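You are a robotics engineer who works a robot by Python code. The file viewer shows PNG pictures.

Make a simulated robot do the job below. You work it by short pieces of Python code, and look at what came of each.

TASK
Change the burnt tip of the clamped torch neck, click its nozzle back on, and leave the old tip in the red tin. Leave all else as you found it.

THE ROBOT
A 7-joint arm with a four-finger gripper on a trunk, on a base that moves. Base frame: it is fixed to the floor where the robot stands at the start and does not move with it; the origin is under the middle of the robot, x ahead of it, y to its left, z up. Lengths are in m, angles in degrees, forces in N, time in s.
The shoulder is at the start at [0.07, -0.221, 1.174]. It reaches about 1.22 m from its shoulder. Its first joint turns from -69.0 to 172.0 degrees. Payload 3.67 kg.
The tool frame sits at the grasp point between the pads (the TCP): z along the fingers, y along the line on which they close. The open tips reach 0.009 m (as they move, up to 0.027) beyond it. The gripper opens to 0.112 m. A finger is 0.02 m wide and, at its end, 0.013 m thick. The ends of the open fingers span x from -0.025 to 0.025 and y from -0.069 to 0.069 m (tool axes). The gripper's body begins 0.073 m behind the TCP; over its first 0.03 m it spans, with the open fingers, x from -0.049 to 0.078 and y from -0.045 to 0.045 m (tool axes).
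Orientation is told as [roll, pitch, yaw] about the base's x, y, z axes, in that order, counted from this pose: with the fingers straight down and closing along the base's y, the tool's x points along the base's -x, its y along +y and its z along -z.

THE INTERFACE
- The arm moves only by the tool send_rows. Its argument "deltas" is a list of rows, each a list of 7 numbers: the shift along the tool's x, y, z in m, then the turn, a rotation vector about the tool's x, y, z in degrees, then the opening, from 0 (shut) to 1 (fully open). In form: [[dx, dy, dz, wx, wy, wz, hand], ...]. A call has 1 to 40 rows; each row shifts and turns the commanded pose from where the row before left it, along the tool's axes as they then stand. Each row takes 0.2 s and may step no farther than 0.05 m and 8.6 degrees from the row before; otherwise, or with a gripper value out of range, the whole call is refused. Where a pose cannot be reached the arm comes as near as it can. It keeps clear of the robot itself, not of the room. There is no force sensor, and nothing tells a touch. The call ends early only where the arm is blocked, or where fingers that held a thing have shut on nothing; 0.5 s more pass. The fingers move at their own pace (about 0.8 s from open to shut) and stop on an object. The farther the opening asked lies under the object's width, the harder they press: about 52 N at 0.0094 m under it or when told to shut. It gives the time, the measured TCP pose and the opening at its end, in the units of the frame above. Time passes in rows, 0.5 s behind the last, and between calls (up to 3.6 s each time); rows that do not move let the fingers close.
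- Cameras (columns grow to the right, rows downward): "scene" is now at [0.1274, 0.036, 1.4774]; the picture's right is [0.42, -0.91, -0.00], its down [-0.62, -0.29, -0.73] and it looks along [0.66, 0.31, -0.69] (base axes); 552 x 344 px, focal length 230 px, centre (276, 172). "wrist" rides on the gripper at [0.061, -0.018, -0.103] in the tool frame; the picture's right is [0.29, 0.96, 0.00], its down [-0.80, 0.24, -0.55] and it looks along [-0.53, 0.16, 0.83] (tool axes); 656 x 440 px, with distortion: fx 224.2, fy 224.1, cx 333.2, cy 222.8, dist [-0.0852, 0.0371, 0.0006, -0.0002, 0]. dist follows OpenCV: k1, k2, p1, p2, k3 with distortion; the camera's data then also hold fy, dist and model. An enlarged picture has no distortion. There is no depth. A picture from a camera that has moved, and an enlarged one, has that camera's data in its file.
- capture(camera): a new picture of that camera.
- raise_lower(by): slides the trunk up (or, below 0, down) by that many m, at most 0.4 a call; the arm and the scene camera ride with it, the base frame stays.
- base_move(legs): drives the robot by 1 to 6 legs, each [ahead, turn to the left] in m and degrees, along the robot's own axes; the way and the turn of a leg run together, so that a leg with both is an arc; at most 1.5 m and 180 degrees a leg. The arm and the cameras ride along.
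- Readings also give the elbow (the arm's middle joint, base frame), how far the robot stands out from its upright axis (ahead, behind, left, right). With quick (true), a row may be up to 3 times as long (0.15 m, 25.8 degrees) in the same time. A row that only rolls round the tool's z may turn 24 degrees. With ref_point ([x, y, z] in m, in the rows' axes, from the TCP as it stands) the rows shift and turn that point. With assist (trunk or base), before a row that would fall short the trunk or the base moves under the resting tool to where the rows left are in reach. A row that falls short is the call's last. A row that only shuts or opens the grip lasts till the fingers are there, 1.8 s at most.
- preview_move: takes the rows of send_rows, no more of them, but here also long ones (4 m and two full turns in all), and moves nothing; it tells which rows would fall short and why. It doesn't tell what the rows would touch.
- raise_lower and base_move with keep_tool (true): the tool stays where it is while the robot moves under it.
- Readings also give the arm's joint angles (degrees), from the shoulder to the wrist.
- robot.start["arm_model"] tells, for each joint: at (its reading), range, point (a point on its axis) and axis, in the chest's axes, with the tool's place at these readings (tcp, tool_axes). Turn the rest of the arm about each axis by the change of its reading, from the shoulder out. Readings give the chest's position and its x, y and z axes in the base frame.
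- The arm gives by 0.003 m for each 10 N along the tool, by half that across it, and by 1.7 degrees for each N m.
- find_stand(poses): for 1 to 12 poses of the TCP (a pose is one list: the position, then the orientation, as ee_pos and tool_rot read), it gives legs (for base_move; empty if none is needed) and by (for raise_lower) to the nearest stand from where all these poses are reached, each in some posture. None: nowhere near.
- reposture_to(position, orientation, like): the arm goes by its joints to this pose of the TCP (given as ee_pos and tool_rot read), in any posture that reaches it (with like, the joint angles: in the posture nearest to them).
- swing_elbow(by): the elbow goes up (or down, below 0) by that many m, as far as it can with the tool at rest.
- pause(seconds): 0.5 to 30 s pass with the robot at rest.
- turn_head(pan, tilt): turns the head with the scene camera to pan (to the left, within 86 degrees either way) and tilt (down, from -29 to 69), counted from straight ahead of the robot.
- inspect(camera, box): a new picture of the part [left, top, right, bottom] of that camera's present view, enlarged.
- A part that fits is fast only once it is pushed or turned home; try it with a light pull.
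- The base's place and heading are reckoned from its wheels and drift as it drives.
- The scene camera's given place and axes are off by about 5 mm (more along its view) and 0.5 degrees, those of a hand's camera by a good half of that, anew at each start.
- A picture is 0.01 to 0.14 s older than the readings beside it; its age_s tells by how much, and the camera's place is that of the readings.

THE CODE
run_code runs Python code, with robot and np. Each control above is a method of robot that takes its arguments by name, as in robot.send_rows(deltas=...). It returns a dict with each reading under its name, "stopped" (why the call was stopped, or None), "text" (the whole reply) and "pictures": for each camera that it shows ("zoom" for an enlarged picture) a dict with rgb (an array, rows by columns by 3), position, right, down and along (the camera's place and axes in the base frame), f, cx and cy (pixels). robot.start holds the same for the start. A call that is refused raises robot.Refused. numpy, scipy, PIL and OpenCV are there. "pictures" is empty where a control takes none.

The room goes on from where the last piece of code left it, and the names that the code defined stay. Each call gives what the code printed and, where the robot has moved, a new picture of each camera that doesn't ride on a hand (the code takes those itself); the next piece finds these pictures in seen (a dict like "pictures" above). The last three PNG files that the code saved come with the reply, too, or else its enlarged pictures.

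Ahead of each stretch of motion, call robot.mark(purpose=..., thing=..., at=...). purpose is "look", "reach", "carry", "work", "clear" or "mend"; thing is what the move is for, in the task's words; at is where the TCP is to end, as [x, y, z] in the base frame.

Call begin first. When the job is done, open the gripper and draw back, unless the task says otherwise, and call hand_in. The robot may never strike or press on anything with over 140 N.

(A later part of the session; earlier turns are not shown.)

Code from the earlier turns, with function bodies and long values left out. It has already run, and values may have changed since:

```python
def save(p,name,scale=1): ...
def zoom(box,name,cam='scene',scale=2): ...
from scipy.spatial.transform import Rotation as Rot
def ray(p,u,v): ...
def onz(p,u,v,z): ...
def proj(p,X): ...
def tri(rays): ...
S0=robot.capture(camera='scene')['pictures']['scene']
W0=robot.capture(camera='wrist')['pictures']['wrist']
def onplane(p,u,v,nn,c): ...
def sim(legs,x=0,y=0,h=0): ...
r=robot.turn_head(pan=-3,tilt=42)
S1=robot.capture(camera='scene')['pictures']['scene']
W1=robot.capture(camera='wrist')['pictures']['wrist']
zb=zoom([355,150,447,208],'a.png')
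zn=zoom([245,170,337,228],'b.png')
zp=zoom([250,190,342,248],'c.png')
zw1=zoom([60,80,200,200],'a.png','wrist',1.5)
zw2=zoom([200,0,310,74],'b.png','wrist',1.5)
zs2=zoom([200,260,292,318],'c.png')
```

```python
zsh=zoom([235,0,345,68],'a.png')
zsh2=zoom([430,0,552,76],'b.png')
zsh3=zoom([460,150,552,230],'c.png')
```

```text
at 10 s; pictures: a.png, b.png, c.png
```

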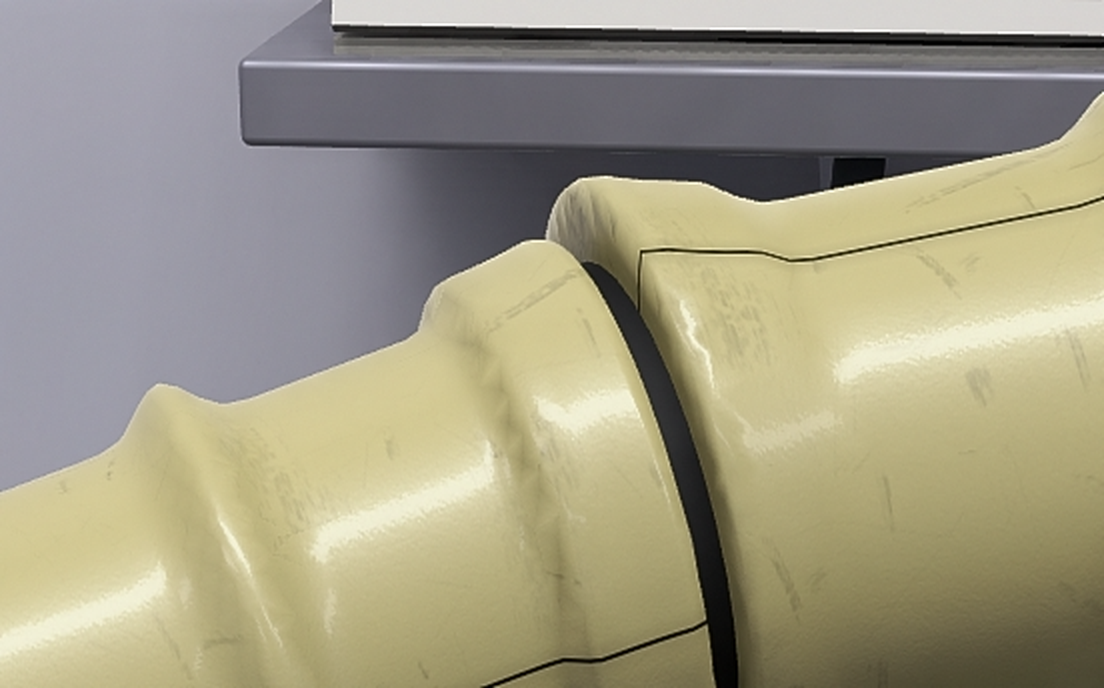

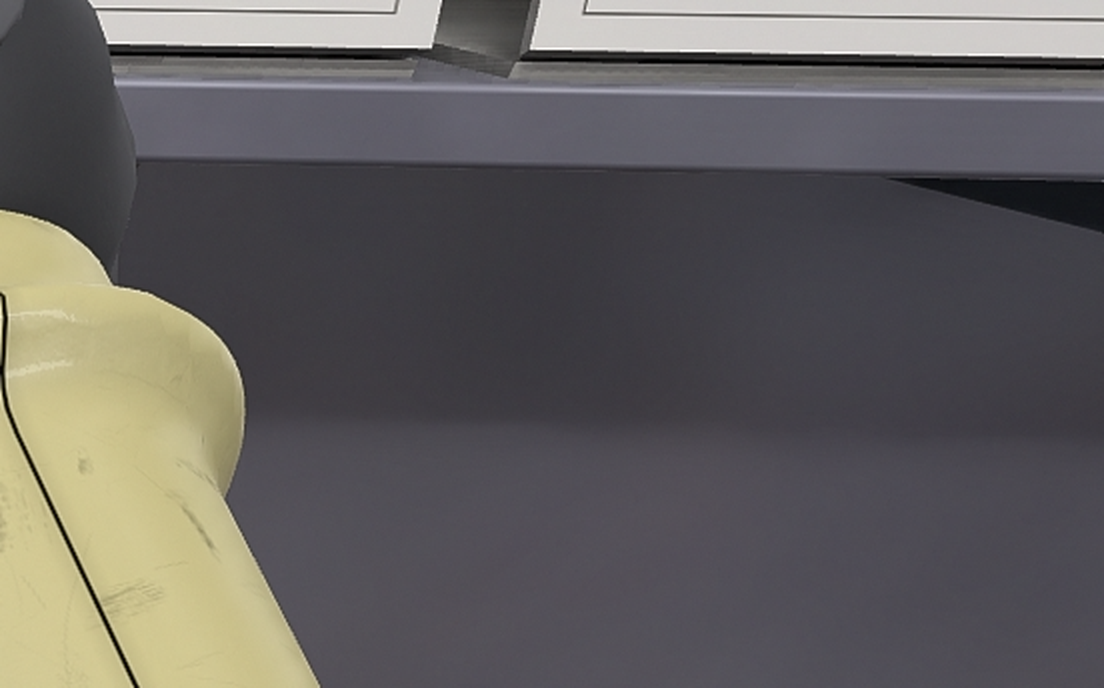

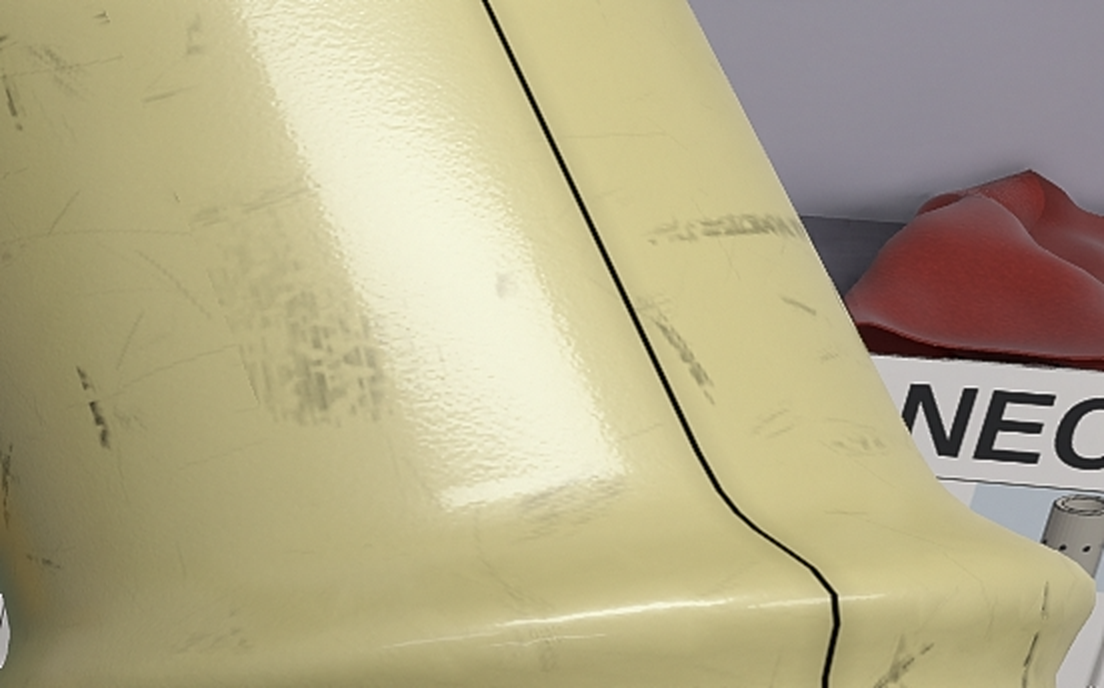

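```python
for a,b in zip([(104,32),(270,103),(311,154),(82,212),(169,451),(359,445),(456,148)],[(456,358),(366,358),(345,343),(477,271),(437,175),(325,216),(263,378)]):
    print(tri([ray(zw2,a[0]/1.5,a[1]/1.5),ray(zs2,b[0]/2,b[1]/2)]))
print(tri([ray(zw1,578/1.5,320/1.5),ray(zp,204/2,492/2)]),tri([ray(zw1,612/1.5,306/1.5),ray(zp,203/2,520/2)]))
e=np.array([1.24502445-0.6691557,0.42066976-0.53810012,0]);n=e/np.linalg.norm(e);t=np.array([-n[1],n[0],0]);print(n,np.degrees(np.arctan2(n[1],n[0])))
print('edge n',np.array([0.669,0.538,0])@n,'back n',np.array([1.245,0.4207,0])@n)
S0c=dict(S0);S0c['position']=S0['position']+np.array([-0.018,-0.026,0])
for c in (0.85,0.9,0.95,1.0):
    print(c,onplane(zsh,243/2,145/2,n,c),onplane(zsh2,1100/2,181/2,n,c),onplane(S0c,1378/2.5,12/2.5,n,c))
# card top: letter N of NECK
print(tri([ray(S0c,1097/2.5,373/2.5),ray(zsh3,900/2,357/2)]))
for z in (1.05,1.07,1.09): print(z,onz(S0c,901/2.5,310/2.5,z),onz(S0c,1359/2.5,459/2.5,z),onz(zsh3,900/2,357/2,z))
AM=robot.start['arm_model']
def fk(q,chest_p,chest_ax):
    P=np.array(AM['point'],float);A=np.array(AM['axis'],float);T=np.array(AM['tcp'],float);Rm=np.array(AM['tool_axes'],float).T
    for i in range(7):
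        Rr=Rot.from_rotvec(A[i]/np.linalg.norm(A[i])*np.radians(q[i]-AM['at'][i])).as_matrix();o=P[i].copy()
        P[i+1:]=(P[i+1:]-o)@Rr.T+o;A[i+1:]=A[i+1:]@Rr.T;T=Rr@(T-o)+o;Rm=Rr@Rm
    C=np.array(chest_ax).T
    return P@C.T+chest_p, C@T+chest_p, C@Rm
print(fk(r['joint angles'],np.array(r['chest position']),r['chest axes']))
last=r
```

```text
(array([0.66642472, 0.49605311, 0.8471333 ]), [0.0003637179614781432, 0.0003637179614781715])
(array([0.66788256, 0.51606127, 0.84693597]), [0.0006232631025953559, 0.0006232631025952228])
(array([0.67150403, 0.52102316, 0.84661856]), [0.0007076181141503755, 0.0007076181141503664])
(array([0.68492633, 0.4922138 , 0.84679684]), [0.00044809480299479003, 0.0004480948029946795])
(array([0.70768911, 0.50232907, 0.84630333]), [0.00044254483544021257, 0.00044254483544011114])
(array([0.70027581, 0.52765984, 0.84602151]), [0.0006026409681750882, 0.00060264096817497])
(array([0.66595684, 0.53876084, 0.84540619]), [0.0007901663684931241, 0.0007901663684931131])
(array([0.8307286 , 0.41194606, 0.86040408]), [0.0003690094736692047, 0.0003690094736691928]) (array([0.82959681, 0.41260966, 0.84886387]), [0.00022888851047219843, 0.00022888851047211394])
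[ 0.97983534 -0.19980667  0.        ] -11.52565380188852
edge n 0.5480138549537994 back n 1.1358363335113673
0.85 [0.95017113 0.40544819 1.40964193] [ 0.8483007  -0.09411593  1.40978848] [ 0.81911637 -0.23723351  1.40856225]
0.9 [1.00100399 0.40448641 1.4029578 ] [ 0.88938644 -0.14287679  1.40311837] [ 0.86676087 -0.25383073  1.40394105]
0.95 [1.05183685 0.40352464 1.39627368] [ 0.93047217 -0.19163764  1.39644827] [ 0.91440537 -0.27042794  1.39931985]
1.0 [1.1026697  0.40256287 1.38958955] [ 0.97155791 -0.2403985   1.38977816] [ 0.96204987 -0.28702516  1.39469866]
(array([ 0.72517351, -0.17303699,  1.10588497]), [0.001052375006487, 0.0010523750064868745])
1.05 [0.86494828 0.03959719 1.05      ] [ 0.77227054 -0.43943309  1.05      ] [ 0.76964483 -0.25906086  1.05      ]
1.07 [0.82959273 0.0382122  1.07      ] [ 0.74125179 -0.41840206  1.07      ] [ 0.75331212 -0.22764941  1.07      ]
1.09 [0.79423717 0.03682722 1.09      ] [ 0.71023305 -0.39737103  1.09      ] [ 0.73697942 -0.19623796  1.09      ]
(array([[0.3498961 , 0.28646509, 1.17297244],
       [0.3474622 , 0.20109925, 1.1729639 ],
       [0.48610389, 0.18870905, 1.24348612],
       [0.81472337, 0.19577036, 1.40392581],
       [0.81976426, 0.35149433, 1.37824199],
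       [0.76185479, 0.66140377, 1.29372164],
       [0.76182887, 0.66139325, 1.23872164]]), array([0.76185037, 0.66135868, 1.07222161]), array([[-9.99614831e-01,  2.79922742e-02,  2.28473015e-04],
       [ 2.79922526e-02,  9.99614576e-01, -2.10345353e-04],
       [-2.37040495e-04, -1.98616465e-04, -1.00000022e+00]]))
at 10 s; pictures: none, as the robot has not moved
```

```python
cs=[onz(zp,u/2,v/2,0.8595) for u,v in [(203,492),(851,563),(843,208),(264,153)]];print(np.array(cs))
cn=np.mean([c@n for c in cs]);print(cn)
top=onplane(zn,552.5/2,116/2,n,cn);print('top',top,'collar top',onplane(zn,540/2,316/2,n,cn))
R0=np.diag([-1.,1,-1])
def Rof(rpy): return Rot.from_euler('xyz',rpy,degrees=True).as_matrix()@R0
def rows_from(p0,Ra,poses):
    rows=[];p=np.array(p0,float);R=Ra
    for q,Rq,h in poses:
        d=R.T@(np.array(q)-p);w=Rot.from_matrix(R.T@Rq).as_rotvec(degrees=True)
        rows.append([*map(float,d),*map(float,w),float(h)]);p=np.array(q,float);R=Rq
    return rows
def line(p0,Ra,p1,Rb,h0,h1,N,ease=True):
    w=Rot.from_matrix(Ra.T@Rb).as_rotvec();out=[]
    for i in range(1,N+1):
        s=i/N
        if ease: s=0.5*s+0.5*(3*s*s-2*s**3)
        out.append((np.array(p0)+(np.array(p1)-np.array(p0))*s,Ra@Rot.from_rotvec(w*s).as_matrix(),h0+(h1-h0)*s))
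    return out
p0=np.array(last['ee_pos']);Ra=Rof(last['tool_rot'])
rows=rows_from(p0,Ra,line(p0,Ra,[top[0],top[1],1.085],Rof([0,0,-11]),1,0.6,12))
pv=robot.preview_move(deltas=rows);print(pv)
```

```text
[[0.83092385 0.41230524 0.8595    ]
 [0.79630773 0.24644189 0.8595    ]
 [0.9118427  0.22236797 0.8595    ]
 [0.94596058 0.38858114 0.8595    ]]
0.7902666333663537
top [0.87527261 0.33710786 1.03597029] collar top [0.87529147 0.33720038 0.96613502]
{'stopped': None, 'text': 'every row is in reach', 'every row is in reach': '', 'pictures': {}}
at 10 s; pictures: scene
```

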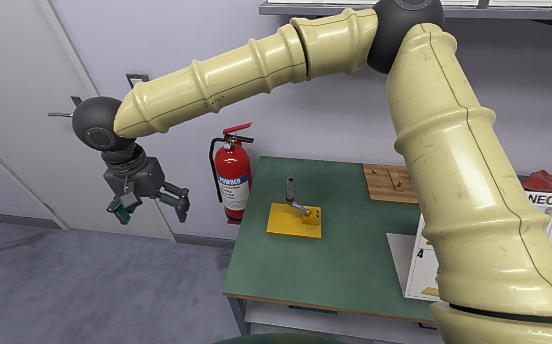

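```python
cmd={'p':np.array(last['ee_pos']),'R':Rof(last['tool_rot']),'h':1.0}
LOG=[]
def send(poses,**kw):
    global last
    rows=rows_from(cmd['p'],cmd['R'],poses)
    r=robot.send_rows(deltas=rows,**kw); last=r
    cmd['p']=np.array(poses[-1][0],float);cmd['R']=poses[-1][1];cmd['h']=poses[-1][2]
    LOG.append((dict(cmd),{k:v for k,v in r.items() if k!='pictures'}))
    print('stopped:',r['stopped'],'| t',r['clock'],'ee',r['ee_pos'],'rot',r['tool_rot'],'gap',r['finger_gap'],'| err mm',np.round((np.array(r['ee_pos'])-cmd['p'])*1000,1))
    print('  q',r['joint angles'],'elbow',r['elbow'],'n',round(np.array(r['elbow'])@n,3),'chest',r['chest position'],'base',r['robot x, y, heading'])
    return r
def go(p,rpy,h,N,ease=True):
    Rb=Rof(rpy) if np.ndim(rpy)==1 else rpy
    return send(line(cmd['p'],cmd['R'],p,Rb,cmd['h'],h,N,ease))
def zat(cam,X,name=None,half=None,scale=None):
    p=robot.capture(camera=cam)['pictures'][cam];u,v=proj(p,X);H,W=p['rgb'].shape[:2]
    if half is None: half=W/12
    hv=half*H/W
    u=np.clip(u,half,W-half);v=np.clip(v,hv,H-hv)
    z=robot.inspect(camera=cam,box=[int(round(u-half)),int(round(v-hv)),int(round(u+half)),int(round(v+hv))])['pictures']['zoom']
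    if name: save(z,name,scale or (2 if cam=='scene' else 1.5))
    return z
robot.mark(purpose='reach',thing='nozzle',at=[0.8753,0.3371,1.0])
go([0.8753,0.3371,1.08],[0,0,-11],0.55,11)
W2=robot.capture(camera='wrist')['pictures']['wrist'];save(W2,'a.png',1.5)
zw3=zat('wrist',[0.8753,0.3371,1.01],'b.png')
zs3=zat('scene',[0.8753,0.3371,1.03],'c.png')
```

```text
stopped: None | t 12.3 ee [0.8772, 0.335, 1.0801] rot [0.4, 0.2, -10.9] gap 0.0616 | err mm [ 1.9 -2.1  0.1]
  q [118.3, 39.6, 73.0, 120.3, 109.8, 80.6, -94.9] elbow [0.7166, -0.1124, 1.362] n 0.725 chest [0.2842, 0.4243, 1.1728] base [0.2815, 0.4243, -1.6]
at 12 s; pictures: scene, a.png, b.png, c.png
```

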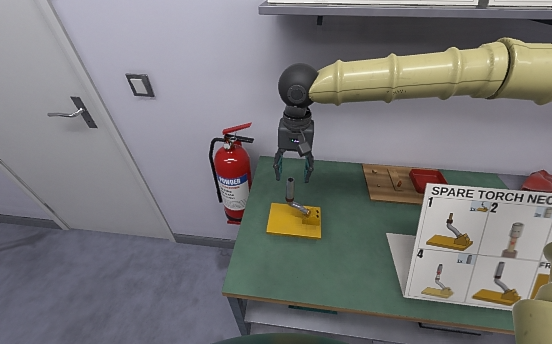

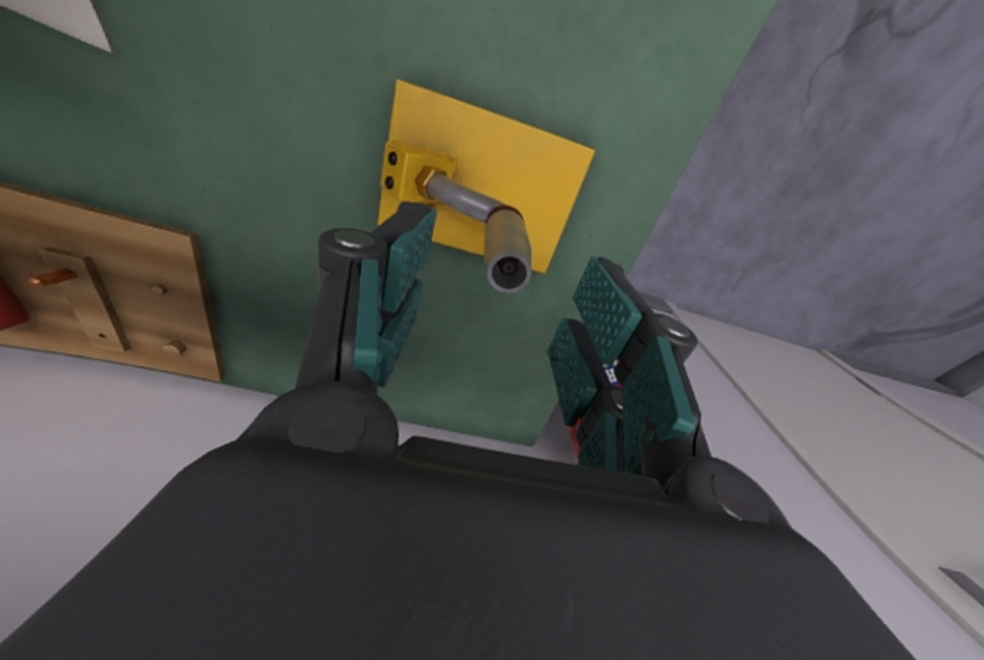

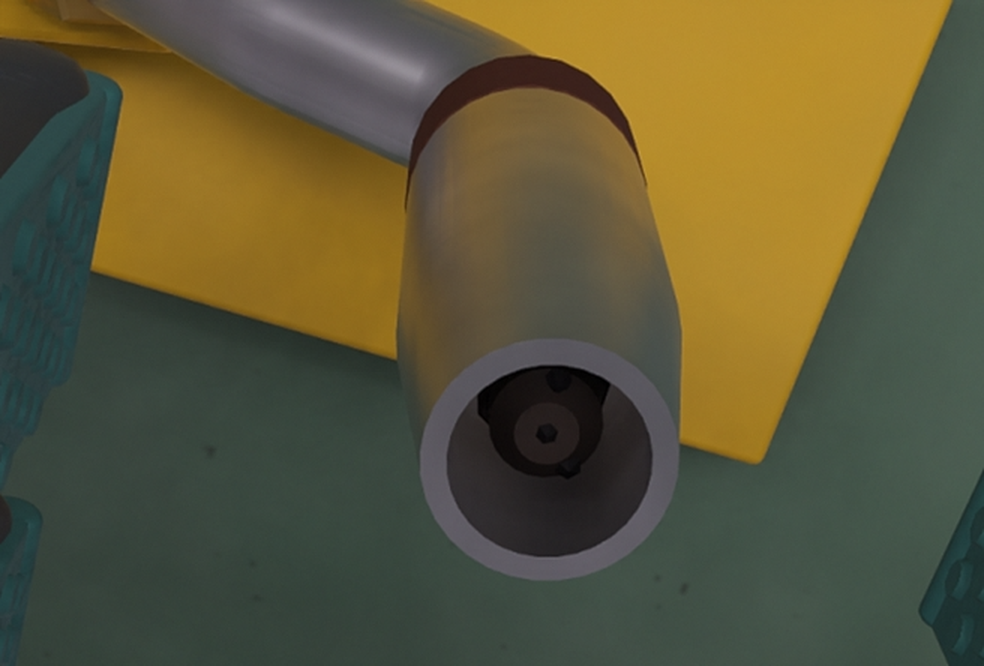

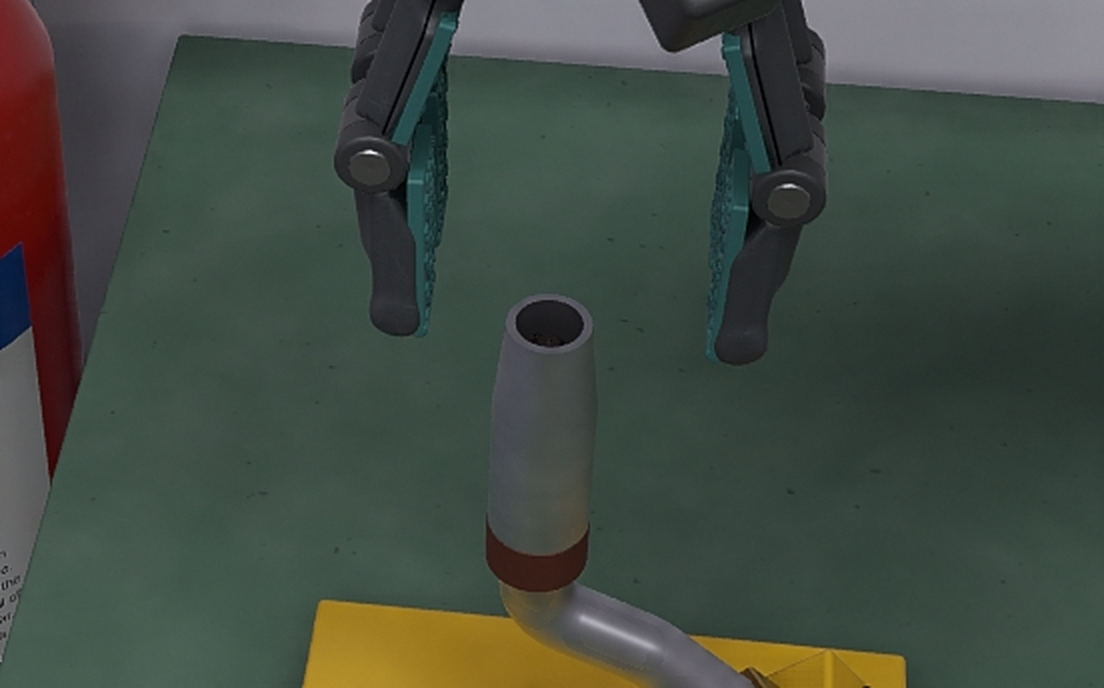

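```python
r=robot.capture(camera='wrist');print(r['text']);print({k:v for k,v in r['pictures']['wrist'].items() if k!='rgb'})
print({k:v for k,v in zw3.items() if k!='rgb'})
zw3b=zat('wrist',[0.8753,0.3371,1.01],'a.png')
zb2=zat('scene',[1.0,-0.14,0.87],'b.png')
zwb=zoom([0,140,150,260],'c.png','wrist',1.5)
print(tri([ray(zw3,550/1.5,459/1.5),ray(zs3,549.5/2,323.5/2)]))
```

```text
taken
{'position': array([0.8141, 0.3293, 1.1823]), 'right': array([-0.1029,  0.9947,  0.0088]), 'down': array([0.8301, 0.0809, 0.5518]), 'along': array([ 0.5481,  0.0641, -0.8339]), 'f': 224.2, 'cx': 333.2, 'cy': 222.8, 'fy': 224.1, 'dist': array([-0.0852,  0.0371,  0.0006, -0.0002,  0.    ]), 'model': 'radial', 'age_s': 0.032}
{'position': array([0.8141, 0.3293, 1.1823]), 'right': array([-0.1029,  0.9947,  0.0088]), 'down': array([0.8301, 0.0809, 0.5518]), 'along': array([ 0.5481,  0.0641, -0.8339]), 'f': 1311.2, 'cx': 328.9, 'cy': 547.6, 'age_s': 0.032}
(array([0.87339491, 0.33964925, 1.03891426]), [0.0017322178337198858, 0.0017322178337198933])
at 12 s; pictures: a.png, b.png, c.png
```

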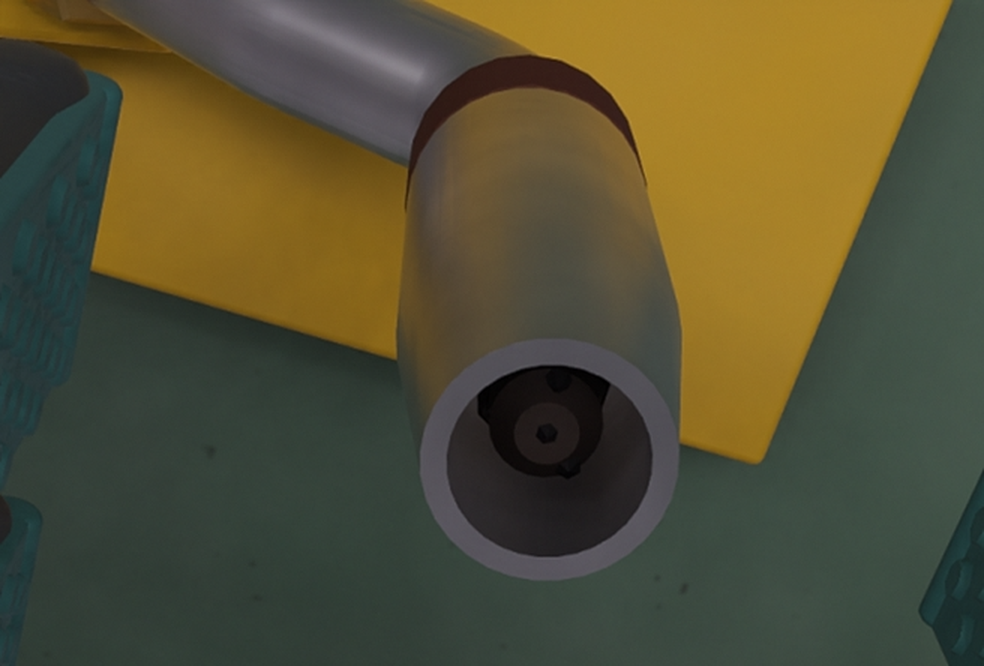

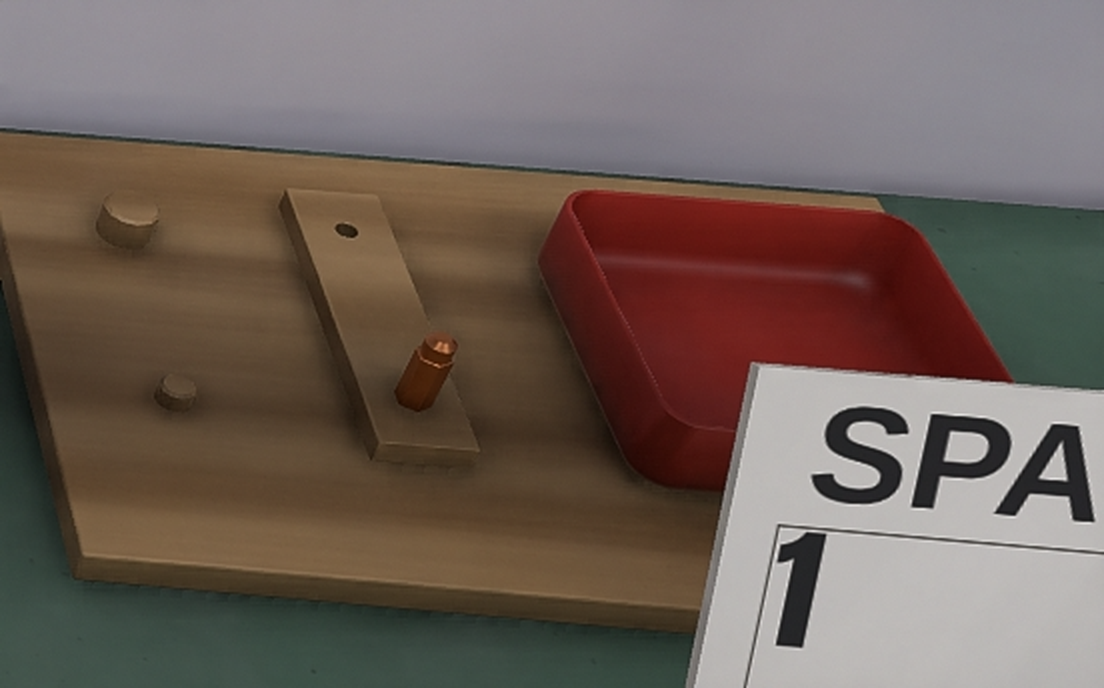

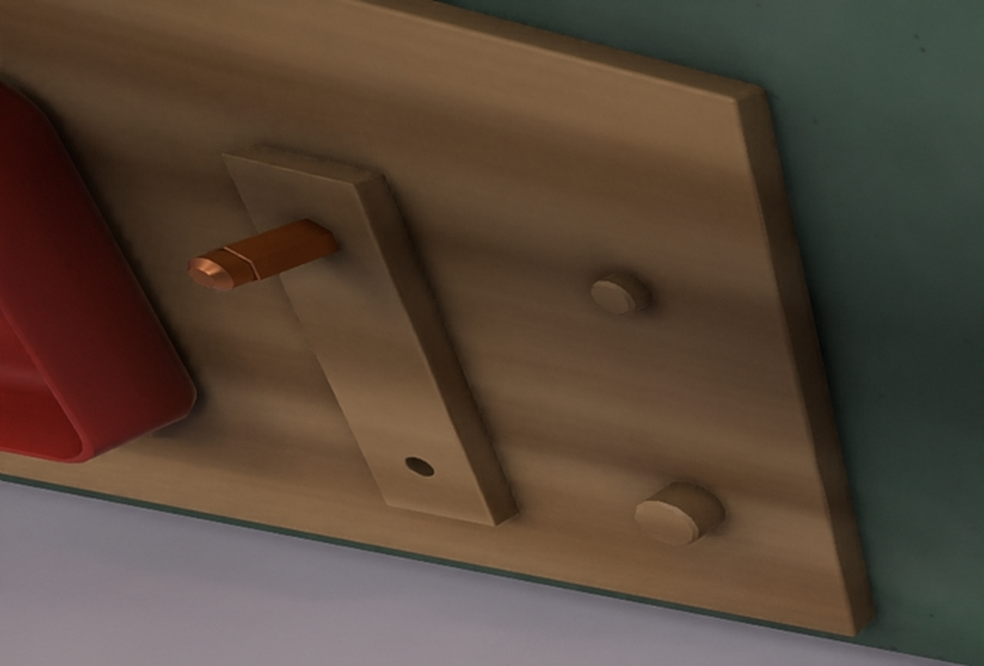

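```python
for nm,a,b in [('tip top',(205,274),(441,344)),('hole',(419,466),(346,230)),('bigpeg',(666,522),(131,207)),('smallpeg',(613,297),(177,386)),('board corner',(736,99),(80,553)),('strip corner',(354,183),(378,443))]:
    print(nm,tri([ray(zwb,a[0]/1.5,a[1]/1.5),ray(zb2,b[0]/2,b[1]/2)]))
def toolcam(p,r):
    R=Rof(r['tool_rot']);q=dict(p)
    q['position']=R.T@(p['position']-np.array(r['ee_pos']))
    for k in ('right','down','along'): q[k]=R.T@p[k]
    return q
print({k:v for k,v in toolcam(W2,last).items() if k!='rgb'})
print({k:v for k,v in toolcam(W0,robot.start).items() if k!='rgb'})
R2=dict(last)
fl=zoom([195,125,345,265],'a.png','wrist',2)
fr=zoom([335,160,485,300],'b.png','wrist',2)
Rm=Rof(last['tool_rot'])
for y in (-0.0308,0.0308): print(proj(zs3,np.array(last['ee_pos'])+Rm@[0.025,y,0.023])*2)
```

```text
tip top (array([ 0.9877815 , -0.09147036,  0.8900162 ]), [0.0027110296961484243, 0.002711029696148823])
hole (array([ 1.0688977 , -0.10893941,  0.86272242]), [0.002376660093985719, 0.0023766600939854675])
bigpeg (array([ 1.08377497, -0.04028685,  0.86425074]), [0.001999825397297347, 0.00199982539729722])
smallpeg (array([ 1.00337922, -0.02370379,  0.85989332]), [0.0015501321058745464, 0.0015501321058744373])
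board corner (array([0.9416347 , 0.03086875, 0.85421187]), [0.0008935997283158244, 0.0008935997283159651])
strip corner (array([ 0.97184198, -0.07338789,  0.86310255]), [0.001897302658778148, 0.0018973026587783255])
{'position': array([ 0.06124012, -0.01681666, -0.10210674]), 'right': array([ 0.28916574,  0.95732747, -0.00110735]), 'down': array([-0.79789509,  0.24027455, -0.55292461]), 'along': array([-0.5289982 ,  0.16077389,  0.83320123]), 'f': 224.2, 'cx': 333.2, 'cy': 222.8, 'fy': 224.1, 'dist': array([-0.0852,  0.0371,  0.0006, -0.0002,  0.    ]), 'model': 'radial', 'age_s': 0.032}
{'position': array([ 0.0621, -0.0186, -0.1042]), 'right': array([ 2.866e-01,  9.581e-01, -7.000e-04]), 'down': array([-0.798 ,  0.2382, -0.5537]), 'along': array([-0.5303,  0.1592,  0.8328]), 'f': 224.2, 'cx': 333.2, 'cy': 222.8, 'fy': 224.1, 'dist': array([-0.0852,  0.0371,  0.0006, -0.0002,  0.    ]), 'model': 'radial', 'age_s': 0.026}
[696.78369996 337.27907803]
[417.76507826 314.51840184]
at 12 s; pictures: a.png, b.png
```

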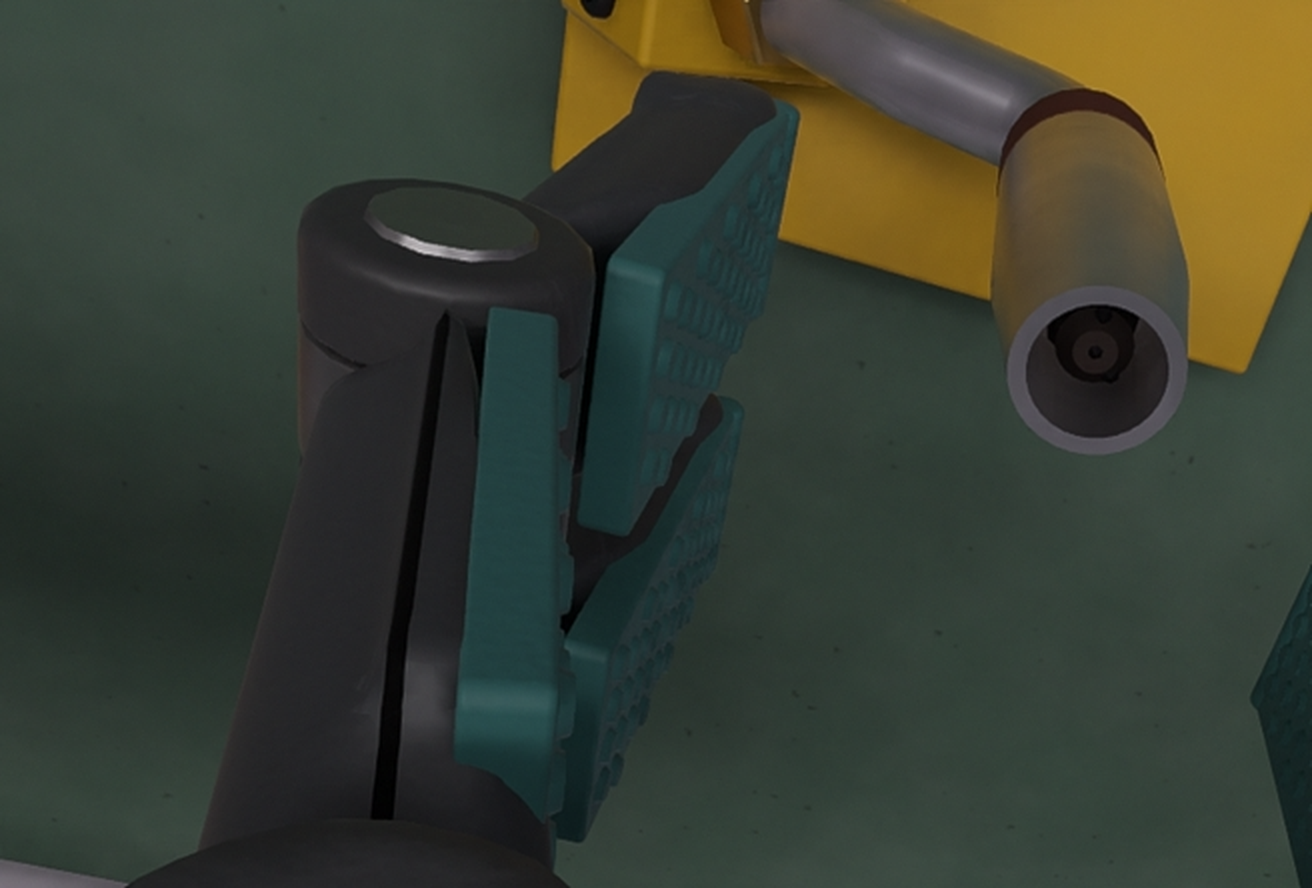

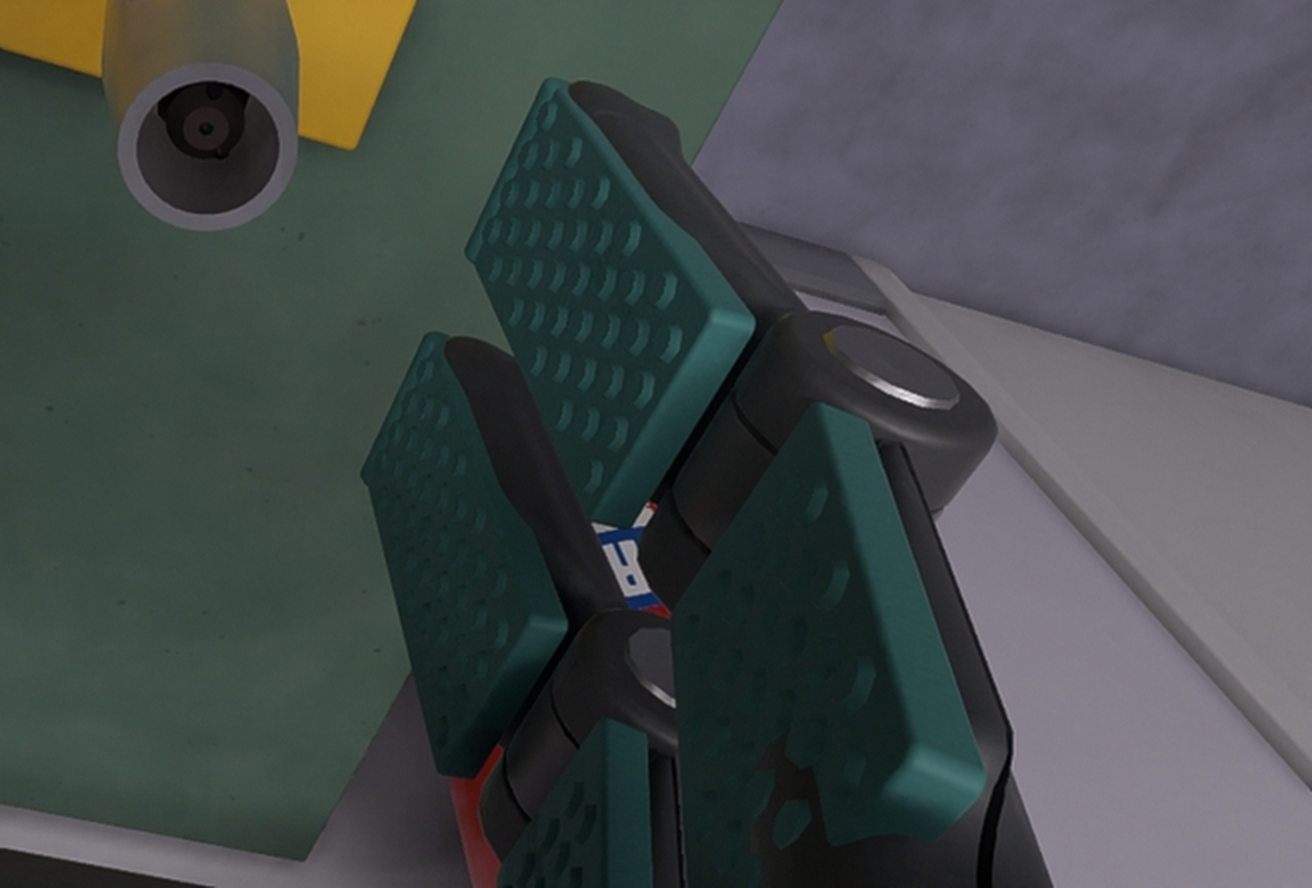

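```python
from scipy.optimize import least_squares
def camR(p):
    M=np.array([p['right'],p['down'],p['along']]).T;U,_,Vt=np.linalg.svd(M);return U@Vt
tcs=[toolcam(W0,robot.start),toolcam(W1,{'tool_rot':[-0.1,0,-1.7],'ee_pos':[0.7611,0.661,1.072]}),toolcam(W2,R2)]
for c in tcs: print(c['position'],Rot.from_matrix(camR(c)).as_rotvec(degrees=True))
Rc0=Rot.from_matrix([camR(c) for c in tcs]).mean().as_matrix();pc0=np.array([0.0614,-0.0178,-0.1032])
obs=[(fl,664,274,0.025,-1,0),(fl,630,532,0.005,-1,0),(fl,608,655,-0.005,-1,0),(fl,584,840,-0.025,-1,0),(fl,799,108,0.025,-1,1),(fl,744,403,-0.005,-1,1),
(fr,714,316,0.025,1,0),(fr,546,77,0.025,1,1),(fr,465,255,0.005,1,1),(fr,533,622,-0.005,1,0),(fr,438,773,-0.025,1,0),(fr,430,332,-0.005,1,1),(fr,360,477,-0.025,1,1)]
def res(v):
    pc=pc0+[v[0],v[1],0];Rc=Rot.from_rotvec(v[2:5]).as_matrix()@Rc0;o=[]
    for p,u,w,x,s,k in obs:
        xc=np.sign(x)*0.015;xx=xc+(x-xc)*(1-v[8+k])
        X=np.array([xx,s*(v[5]+k*v[10]),v[6+k]]);q=Rc.T@(X-pc)
        o+=[p['cx']+p['f']*q[0]/q[2]-u/2,p['cy']+p['f']*q[1]/q[2]-w/2]
    return np.r_[np.array(o)/1.5,v[2:5]/np.radians(0.3),v[:2]/0.003]
s=least_squares(res,[0,0,0,0,0,0.031,-0.015,0.023,0,0,0],x_scale='jac');print(np.round(s.x,4),np.degrees(s.x[2:5]),np.round(s.fun,1))
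print(np.sqrt(np.diag(np.linalg.inv(s.jac.T@s.jac))))
print(fk(R2['joint angles'],np.array(R2['chest position']),R2['chest axes'])[1:])
```

```text
[ 0.0621 -0.0186 -0.1042] [-28.8737479  -21.44910329  71.1248475 ]
[ 0.06068654 -0.01838845 -0.10316806] [-28.97531202 -21.40599283  71.09209145]
[ 0.06124012 -0.01681666 -0.10210674] [-28.8658233  -21.35089848  70.98942719]
[-0.0019 -0.0001 -0.0007  0.0027 -0.001   0.0328 -0.0201  0.0242  0.0432
 -0.0071 -0.0016] [-0.04246177  0.15422713 -0.05997027] [ 0.3  0.8 -0.9  0.1  0.4  0.  -0.7  0.1  0.6 -0.4  0.1  0.2  0.  -0.4
  0.9  0.1 -0.   0.  -0.7 -0.7  0.3  0.  -0.6  0.3  0.3 -0.4 -0.1  0.5
 -0.2 -0.6 -0. ]
[0.00043922 0.00040594 0.00296301 0.00414487 0.00227138 0.00020157
 0.00056806 0.00105635 0.01244491 0.01574823 0.00019664]
(array([0.87823925, 0.33618615, 1.07906512]), array([[-0.98202889,  0.18875619, -0.00197036],
       [ 0.18873821,  0.98200845,  0.00708918],
       [ 0.00326938,  0.00660154, -0.99997321]]))
at 12 s; pictures: none, as the robot has not moved
```

```python
from scipy.ndimage import map_coordinates, gaussian_filter
pcT=pc0+[s.x[0],s.x[1],0];RcT=Rot.from_rotvec(s.x[2:5]).as_matrix()@Rc0
def toolpose(p):
    R=camR(p)@Rc0.T; return p['position']-R@pc0,R
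def wc(p,pose=None):
    T,R=pose if pose is not None else toolpose(p);q=dict(p);q['position']=T+R@pcT;M=R@RcT
    q['right'],q['down'],q['along']=M[:,0],M[:,1],M[:,2];return q
def wt(p): return wc(p,(np.zeros(3),np.eye(3)))
def rpy(R): return np.round(Rot.from_matrix(R@R0).as_euler('xyz',degrees=True),2)
def edge_pts(p,pts,nrm,w=4,sig=0.8):
    im=gaussian_filter(p['rgb'].astype(float),(sig,sig,0));ss=np.arange(-w,w+.01,0.25);out=[];st=[]
    for a,b in zip(pts,nrm):
        xy=a[None]+ss[:,None]*b[None]
        v=np.stack([map_coordinates(im[...,c],[xy[:,1]-.5,xy[:,0]-.5],order=3 if False else 1,mode='nearest') for c in range(3)],1)
        g=np.linalg.norm(gaussian_filter(np.gradient(v,axis=0),(2,0)),axis=1);i=np.argmax(g);out.append(xy[i]);st.append(g[i])
    return np.array(out),np.array(st)
def circ(c,r,ang):
    a=np.radians(ang);return np.array(c)[None]+r*np.stack([np.cos(a),np.sin(a),0*a],1)
def fitcirc(p,c,r,ang=np.arange(0,360,5),w=4,it=3):
    c=np.array(c,float)
    for k in range(it):
        P=proj(p,circ(c,r,ang));Tn=proj(p,circ(c,r,ang+1))-P;N=np.stack([Tn[:,1],-Tn[:,0]],1);N/=np.linalg.norm(N,axis=1)[:,None]
        E,st=edge_pts(p,P,N,w if k==0 else 2)
        Q=np.array([onz(p,u,v,c[2]) for u,v in E])
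        f=least_squares(lambda v:(np.hypot(Q[:,0]-v[0],Q[:,1]-v[1])-v[2])*1e4,[c[0],c[1],r],loss='soft_l1');c[:2]=f.x[:2];r=f.x[2]
    return c,r,np.std(f.fun)/10
print(toolpose(zw3)[0],rpy(toolpose(zw3)[1]))
for z in (1.030,1.034,1.038):
    p=wc(zw3);print(fitcirc(p,onz(p,550/1.5,459/1.5,z),0.0103,w=5),fitcirc(p,onz(p,550/1.5,459/1.5,z),0.0081,w=5)[1])
    print('   S',fitcirc(zs3,onz(zs3,549.5/2,323.5/2,z),0.0102,w=1.5),fitcirc(zs3,onz(zs3,549.5/2,323.5/2,z),0.008,w=1.5)[1])
p=wc(W2)
for z in (0.852,0.856,0.860):
    cs=np.array([onz(p,u/1.5,v/1.5,z) for u,v in [(397.5,82),(594,152),(545,273)]]);print(z,np.linalg.norm(np.diff(cs,axis=0),axis=1),cs[1])
    cs=np.array([onz(zp,u/2,v/2,z) for u,v in [(851,563),(203,492),(264,153)]]);print('  S',np.linalg.norm(np.diff(cs,axis=0),axis=1),cs[1])
```

```text
[0.87743938 0.33601419 1.07895552] [  0.38   0.25 -10.81]
(array([0.87981566, 0.34172501, 1.03      ]), np.float64(0.010727596133685725), np.float64(0.03642008891544674)) 0.008509331265760407
   S (array([0.88153058, 0.33658709, 1.03      ]), np.float64(0.010106079714436991), np.float64(0.24256654884758114)) 0.00796128751430745
(array([0.87813992, 0.34138452, 1.034     ]), np.float64(0.010444097684932029), np.float64(0.034890399066985045)) 0.008284754726288299
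   S (array([0.87740135, 0.33729006, 1.034     ]), np.float64(0.010007912332795996), np.float64(0.24151059513361756)) 0.007887460178616693
(array([0.87646256, 0.34104661, 1.038     ]), np.float64(0.010162444752915176), np.float64(0.033774483068069114)) 0.008061129544300678
   S (array([0.87328786, 0.33798837, 1.038     ]), np.float64(0.009913488358272028), np.float64(0.2867908078364513)) 0.007813086536628395
0.852 [0.17409249 0.12154347] [0.83103394 0.4178857  0.852     ]
  S [0.17148673 0.11887843] [0.83590801 0.4122666  0.852     ]
0.856 [0.17198413 0.12007151] [0.83085169 0.41680676 0.856     ]
  S [0.17039359 0.11812064] [0.83324979 0.41228721 0.856     ]
0.86 [0.16987578 0.11859955] [0.83066944 0.41572781 0.86      ]
  S [0.16930045 0.11736285] [0.83059157 0.41230782 0.86      ]
at 12 s; pictures: none, as the robot has not moved
```

```python
def now():
    p=robot.capture(camera='wrist')['pictures']['wrist'];T,R=toolpose(p)
    print('camTCP',np.round(T,4),rpy(R),'| minus cmd mm',np.round((T-cmd['p'])*1000,2),'deg',np.round(Rot.from_matrix(R@cmd['R'].T).as_rotvec(degrees=True),2));return T,R,p
T,R,_=now();cmd['p']=T;cmd['R']=R
go([0.876,0.341,1.003],[0,0,-11],0.4,6)
T,R,W3=now();save(W3,'a.png',1.5)
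zw4=zat('wrist',[0.876,0.341,1.035],'b.png',half=80)
zs4=zat('scene',[0.8753,0.3371,1.0],'c.png')
```

```text
camTCP [0.8774 0.336  1.079 ] [  0.38   0.25 -10.81] | minus cmd mm [ 2.14 -1.09 -1.04] deg [0.42 0.17 0.19]
stopped: None | t 13.9 ee [0.8751, 0.3423, 1.0045] rot [0.0, 0.1, -11.4] gap 0.0444 | err mm [-0.9  1.3  1.5]
  q [113.6, 38.3, 69.5, 122.0, 103.1, 76.1, -91.5] elbow [0.7348, -0.1075, 1.3337] n 0.741 chest [0.2834, 0.4229, 1.1735] base [0.2815, 0.4243, -1.6]
camTCP [0.8744 0.3414 1.003 ] [ -0.21  -0.03 -11.2 ] | minus cmd mm [-1.63  0.45 -0.03] deg [-0.21  0.01 -0.2 ]
at 14 s; pictures: scene, a.png, b.png, c.png
```

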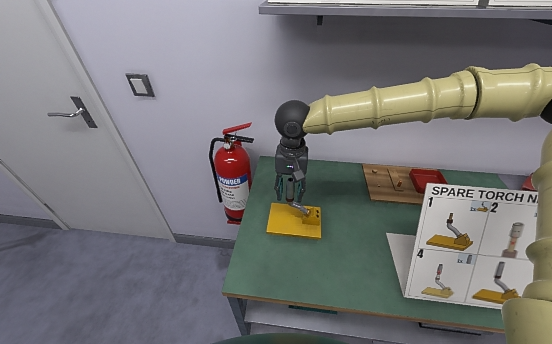

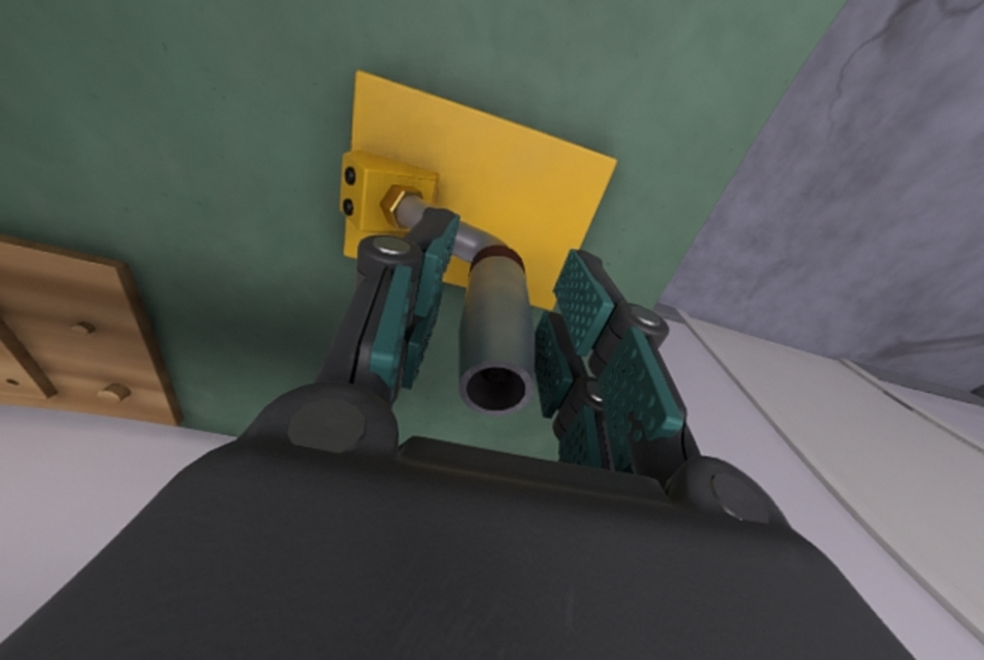

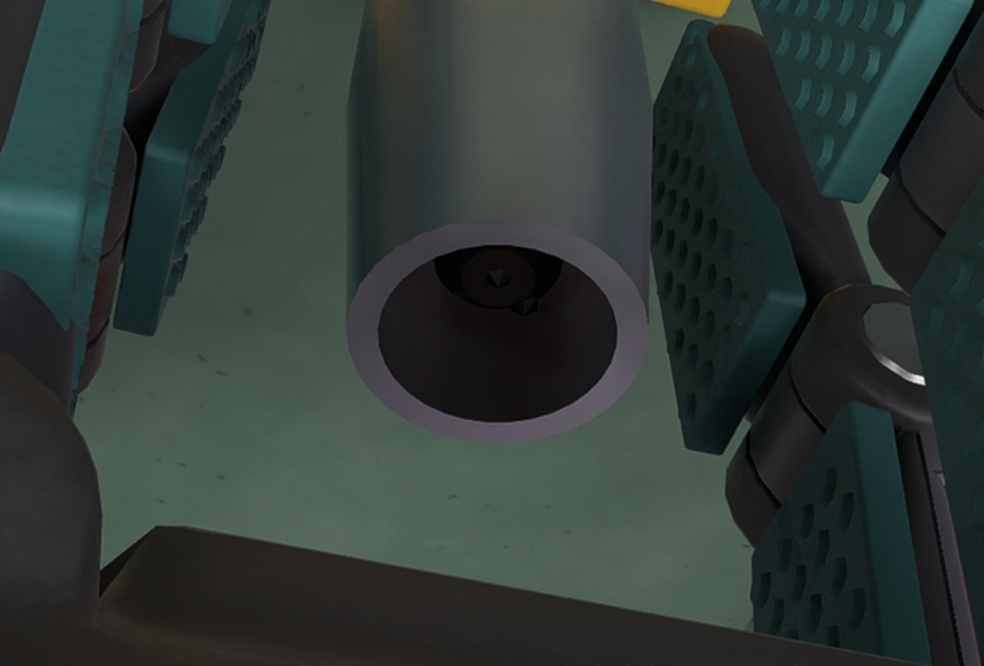

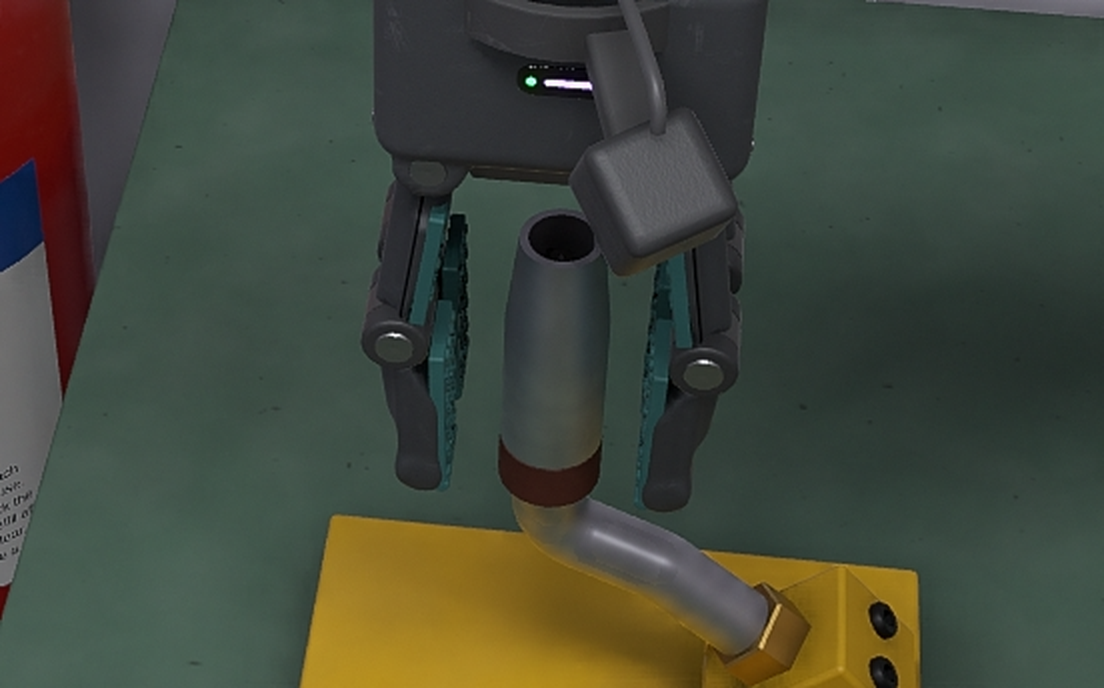

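```python
def rimfit(pz,u,v,z0,rtrue=0.0100,w=5,ang=np.arange(0,360,5)):
    p=wt(pz);c,r,sd=fitcirc(p,onz(p,u,v,z0),rtrue,w=w,it=5,ang=ang);c=pcT+(c-pcT)*rtrue/r
    return c,sd
c3,sd=rimfit(zw3,550/1.5,459/1.5,0.039);print(c3,sd)
c4,sd=rimfit(zw4,498/1.5,340/1.5,-0.036);print(c4,sd)
c4i,sd=rimfit(zw4,498/1.5,340/1.5,-0.036,0.00793);print(c4i,sd)
print(np.array([0.8774,0.336,1.079])+Rof([0.38,0.25,-10.81])@c3, cmd['p']+cmd['R']@c4)
print(fk(last['joint angles'],np.array([0.284,0.4243,1.1729]),[[0.9996, -0.0285, -0.0002], [0.0285, 0.9996, 0.0001], [0.0002, -0.0001, 1.0]])[1:])
```

```text
[0.00266238 0.00412545 0.03865538] 0.04483547812201387
[-9.46427014e-05 -7.81786412e-04 -3.66778453e-02] 0.03089955716549972
[-8.61628154e-05 -7.87556446e-04 -3.66895647e-02] 0.015376404424949836
[0.87544114 0.34083492 1.04038481] [0.87594373 0.34021452 1.03967785]
(array([0.87609395, 0.3422026 , 1.00366623]), array([[-9.80378234e-01,  1.97157586e-01, -9.02595506e-04],
       [ 1.97158722e-01,  9.80377298e-01, -1.31129168e-03],
       [ 6.24588701e-04, -1.45786098e-03, -9.99999013e-01]]))
at 14 s; pictures: none, as the robot has not moved
```

```python
AX=np.array([0.8759,0.3402]);Rn=Rof([0,0,-11])
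send([([*AX,1.003],Rn,0.3),([*AX,1.003],Rn,0.12)])
T,R,_=now();zw5=zat('wrist',[0.876,0.341,1.035],half=80);print(rimfit(zw5,*proj(wt(zw5),[0,0,-0.0367]),-0.0367))
robot.mark(purpose='work',thing='nozzle',at=[*AX,1.10])
go([*AX,1.018],Rn,0.12,5,ease=False)
T,R,W4=now();save(W4,'a.png',1.5)
zw6=zat('wrist',[0.876,0.341,1.035],'b.png',half=110);print(rimfit(zw6,*proj(wt(zw6),[0,0,-0.0367]),-0.0367))
zs6=zat('scene',[0.8753,0.3371,0.97],'c.png')
```

```text
stopped: None | t 14.8 ee [0.8752, 0.3413, 1.0036] rot [0.1, 0.1, -11.4] gap 0.0231 | err mm [-0.7  1.1  0.6]
  q [113.6, 38.4, 69.5, 122.0, 103.1, 76.1, -91.6] elbow [0.7348, -0.1061, 1.3354] n 0.741 chest [0.2833, 0.4229, 1.1735] base [0.2815, 0.4243, -1.6]
camTCP [0.8747 0.3403 1.0034] [-6.000e-02  1.000e-02 -1.144e+01] | minus cmd mm [-1.23  0.07  0.37] deg [-0.05  0.02 -0.44]
(array([-2.87835228e-06, -1.06393169e-04, -3.69494503e-02]), np.float64(0.04457562081754415))
stopped: None | t 16.1 ee [0.876, 0.3409, 1.0167] rot [0.1, 0.1, -11.4] gap 0.0231 | err mm [ 0.1  0.7 -1.3]
  q [114.6, 38.6, 70.1, 121.9, 104.3, 76.9, -91.9] elbow [0.7331, -0.1078, 1.3387] n 0.74 chest [0.2838, 0.4226, 1.1735] base [0.2815, 0.4243, -1.6]
camTCP [0.8752 0.3379 1.0168] [-1.300e-01 -1.000e-02 -1.142e+01] | minus cmd mm [-0.72 -2.25 -1.23] deg [-0.13  0.02 -0.42]
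(array([-2.95648680e-04,  9.12238083e-05, -3.61284822e-02]), np.float64(0.24376841399678226))
at 16 s; pictures: scene, a.png, b.png, c.png
```

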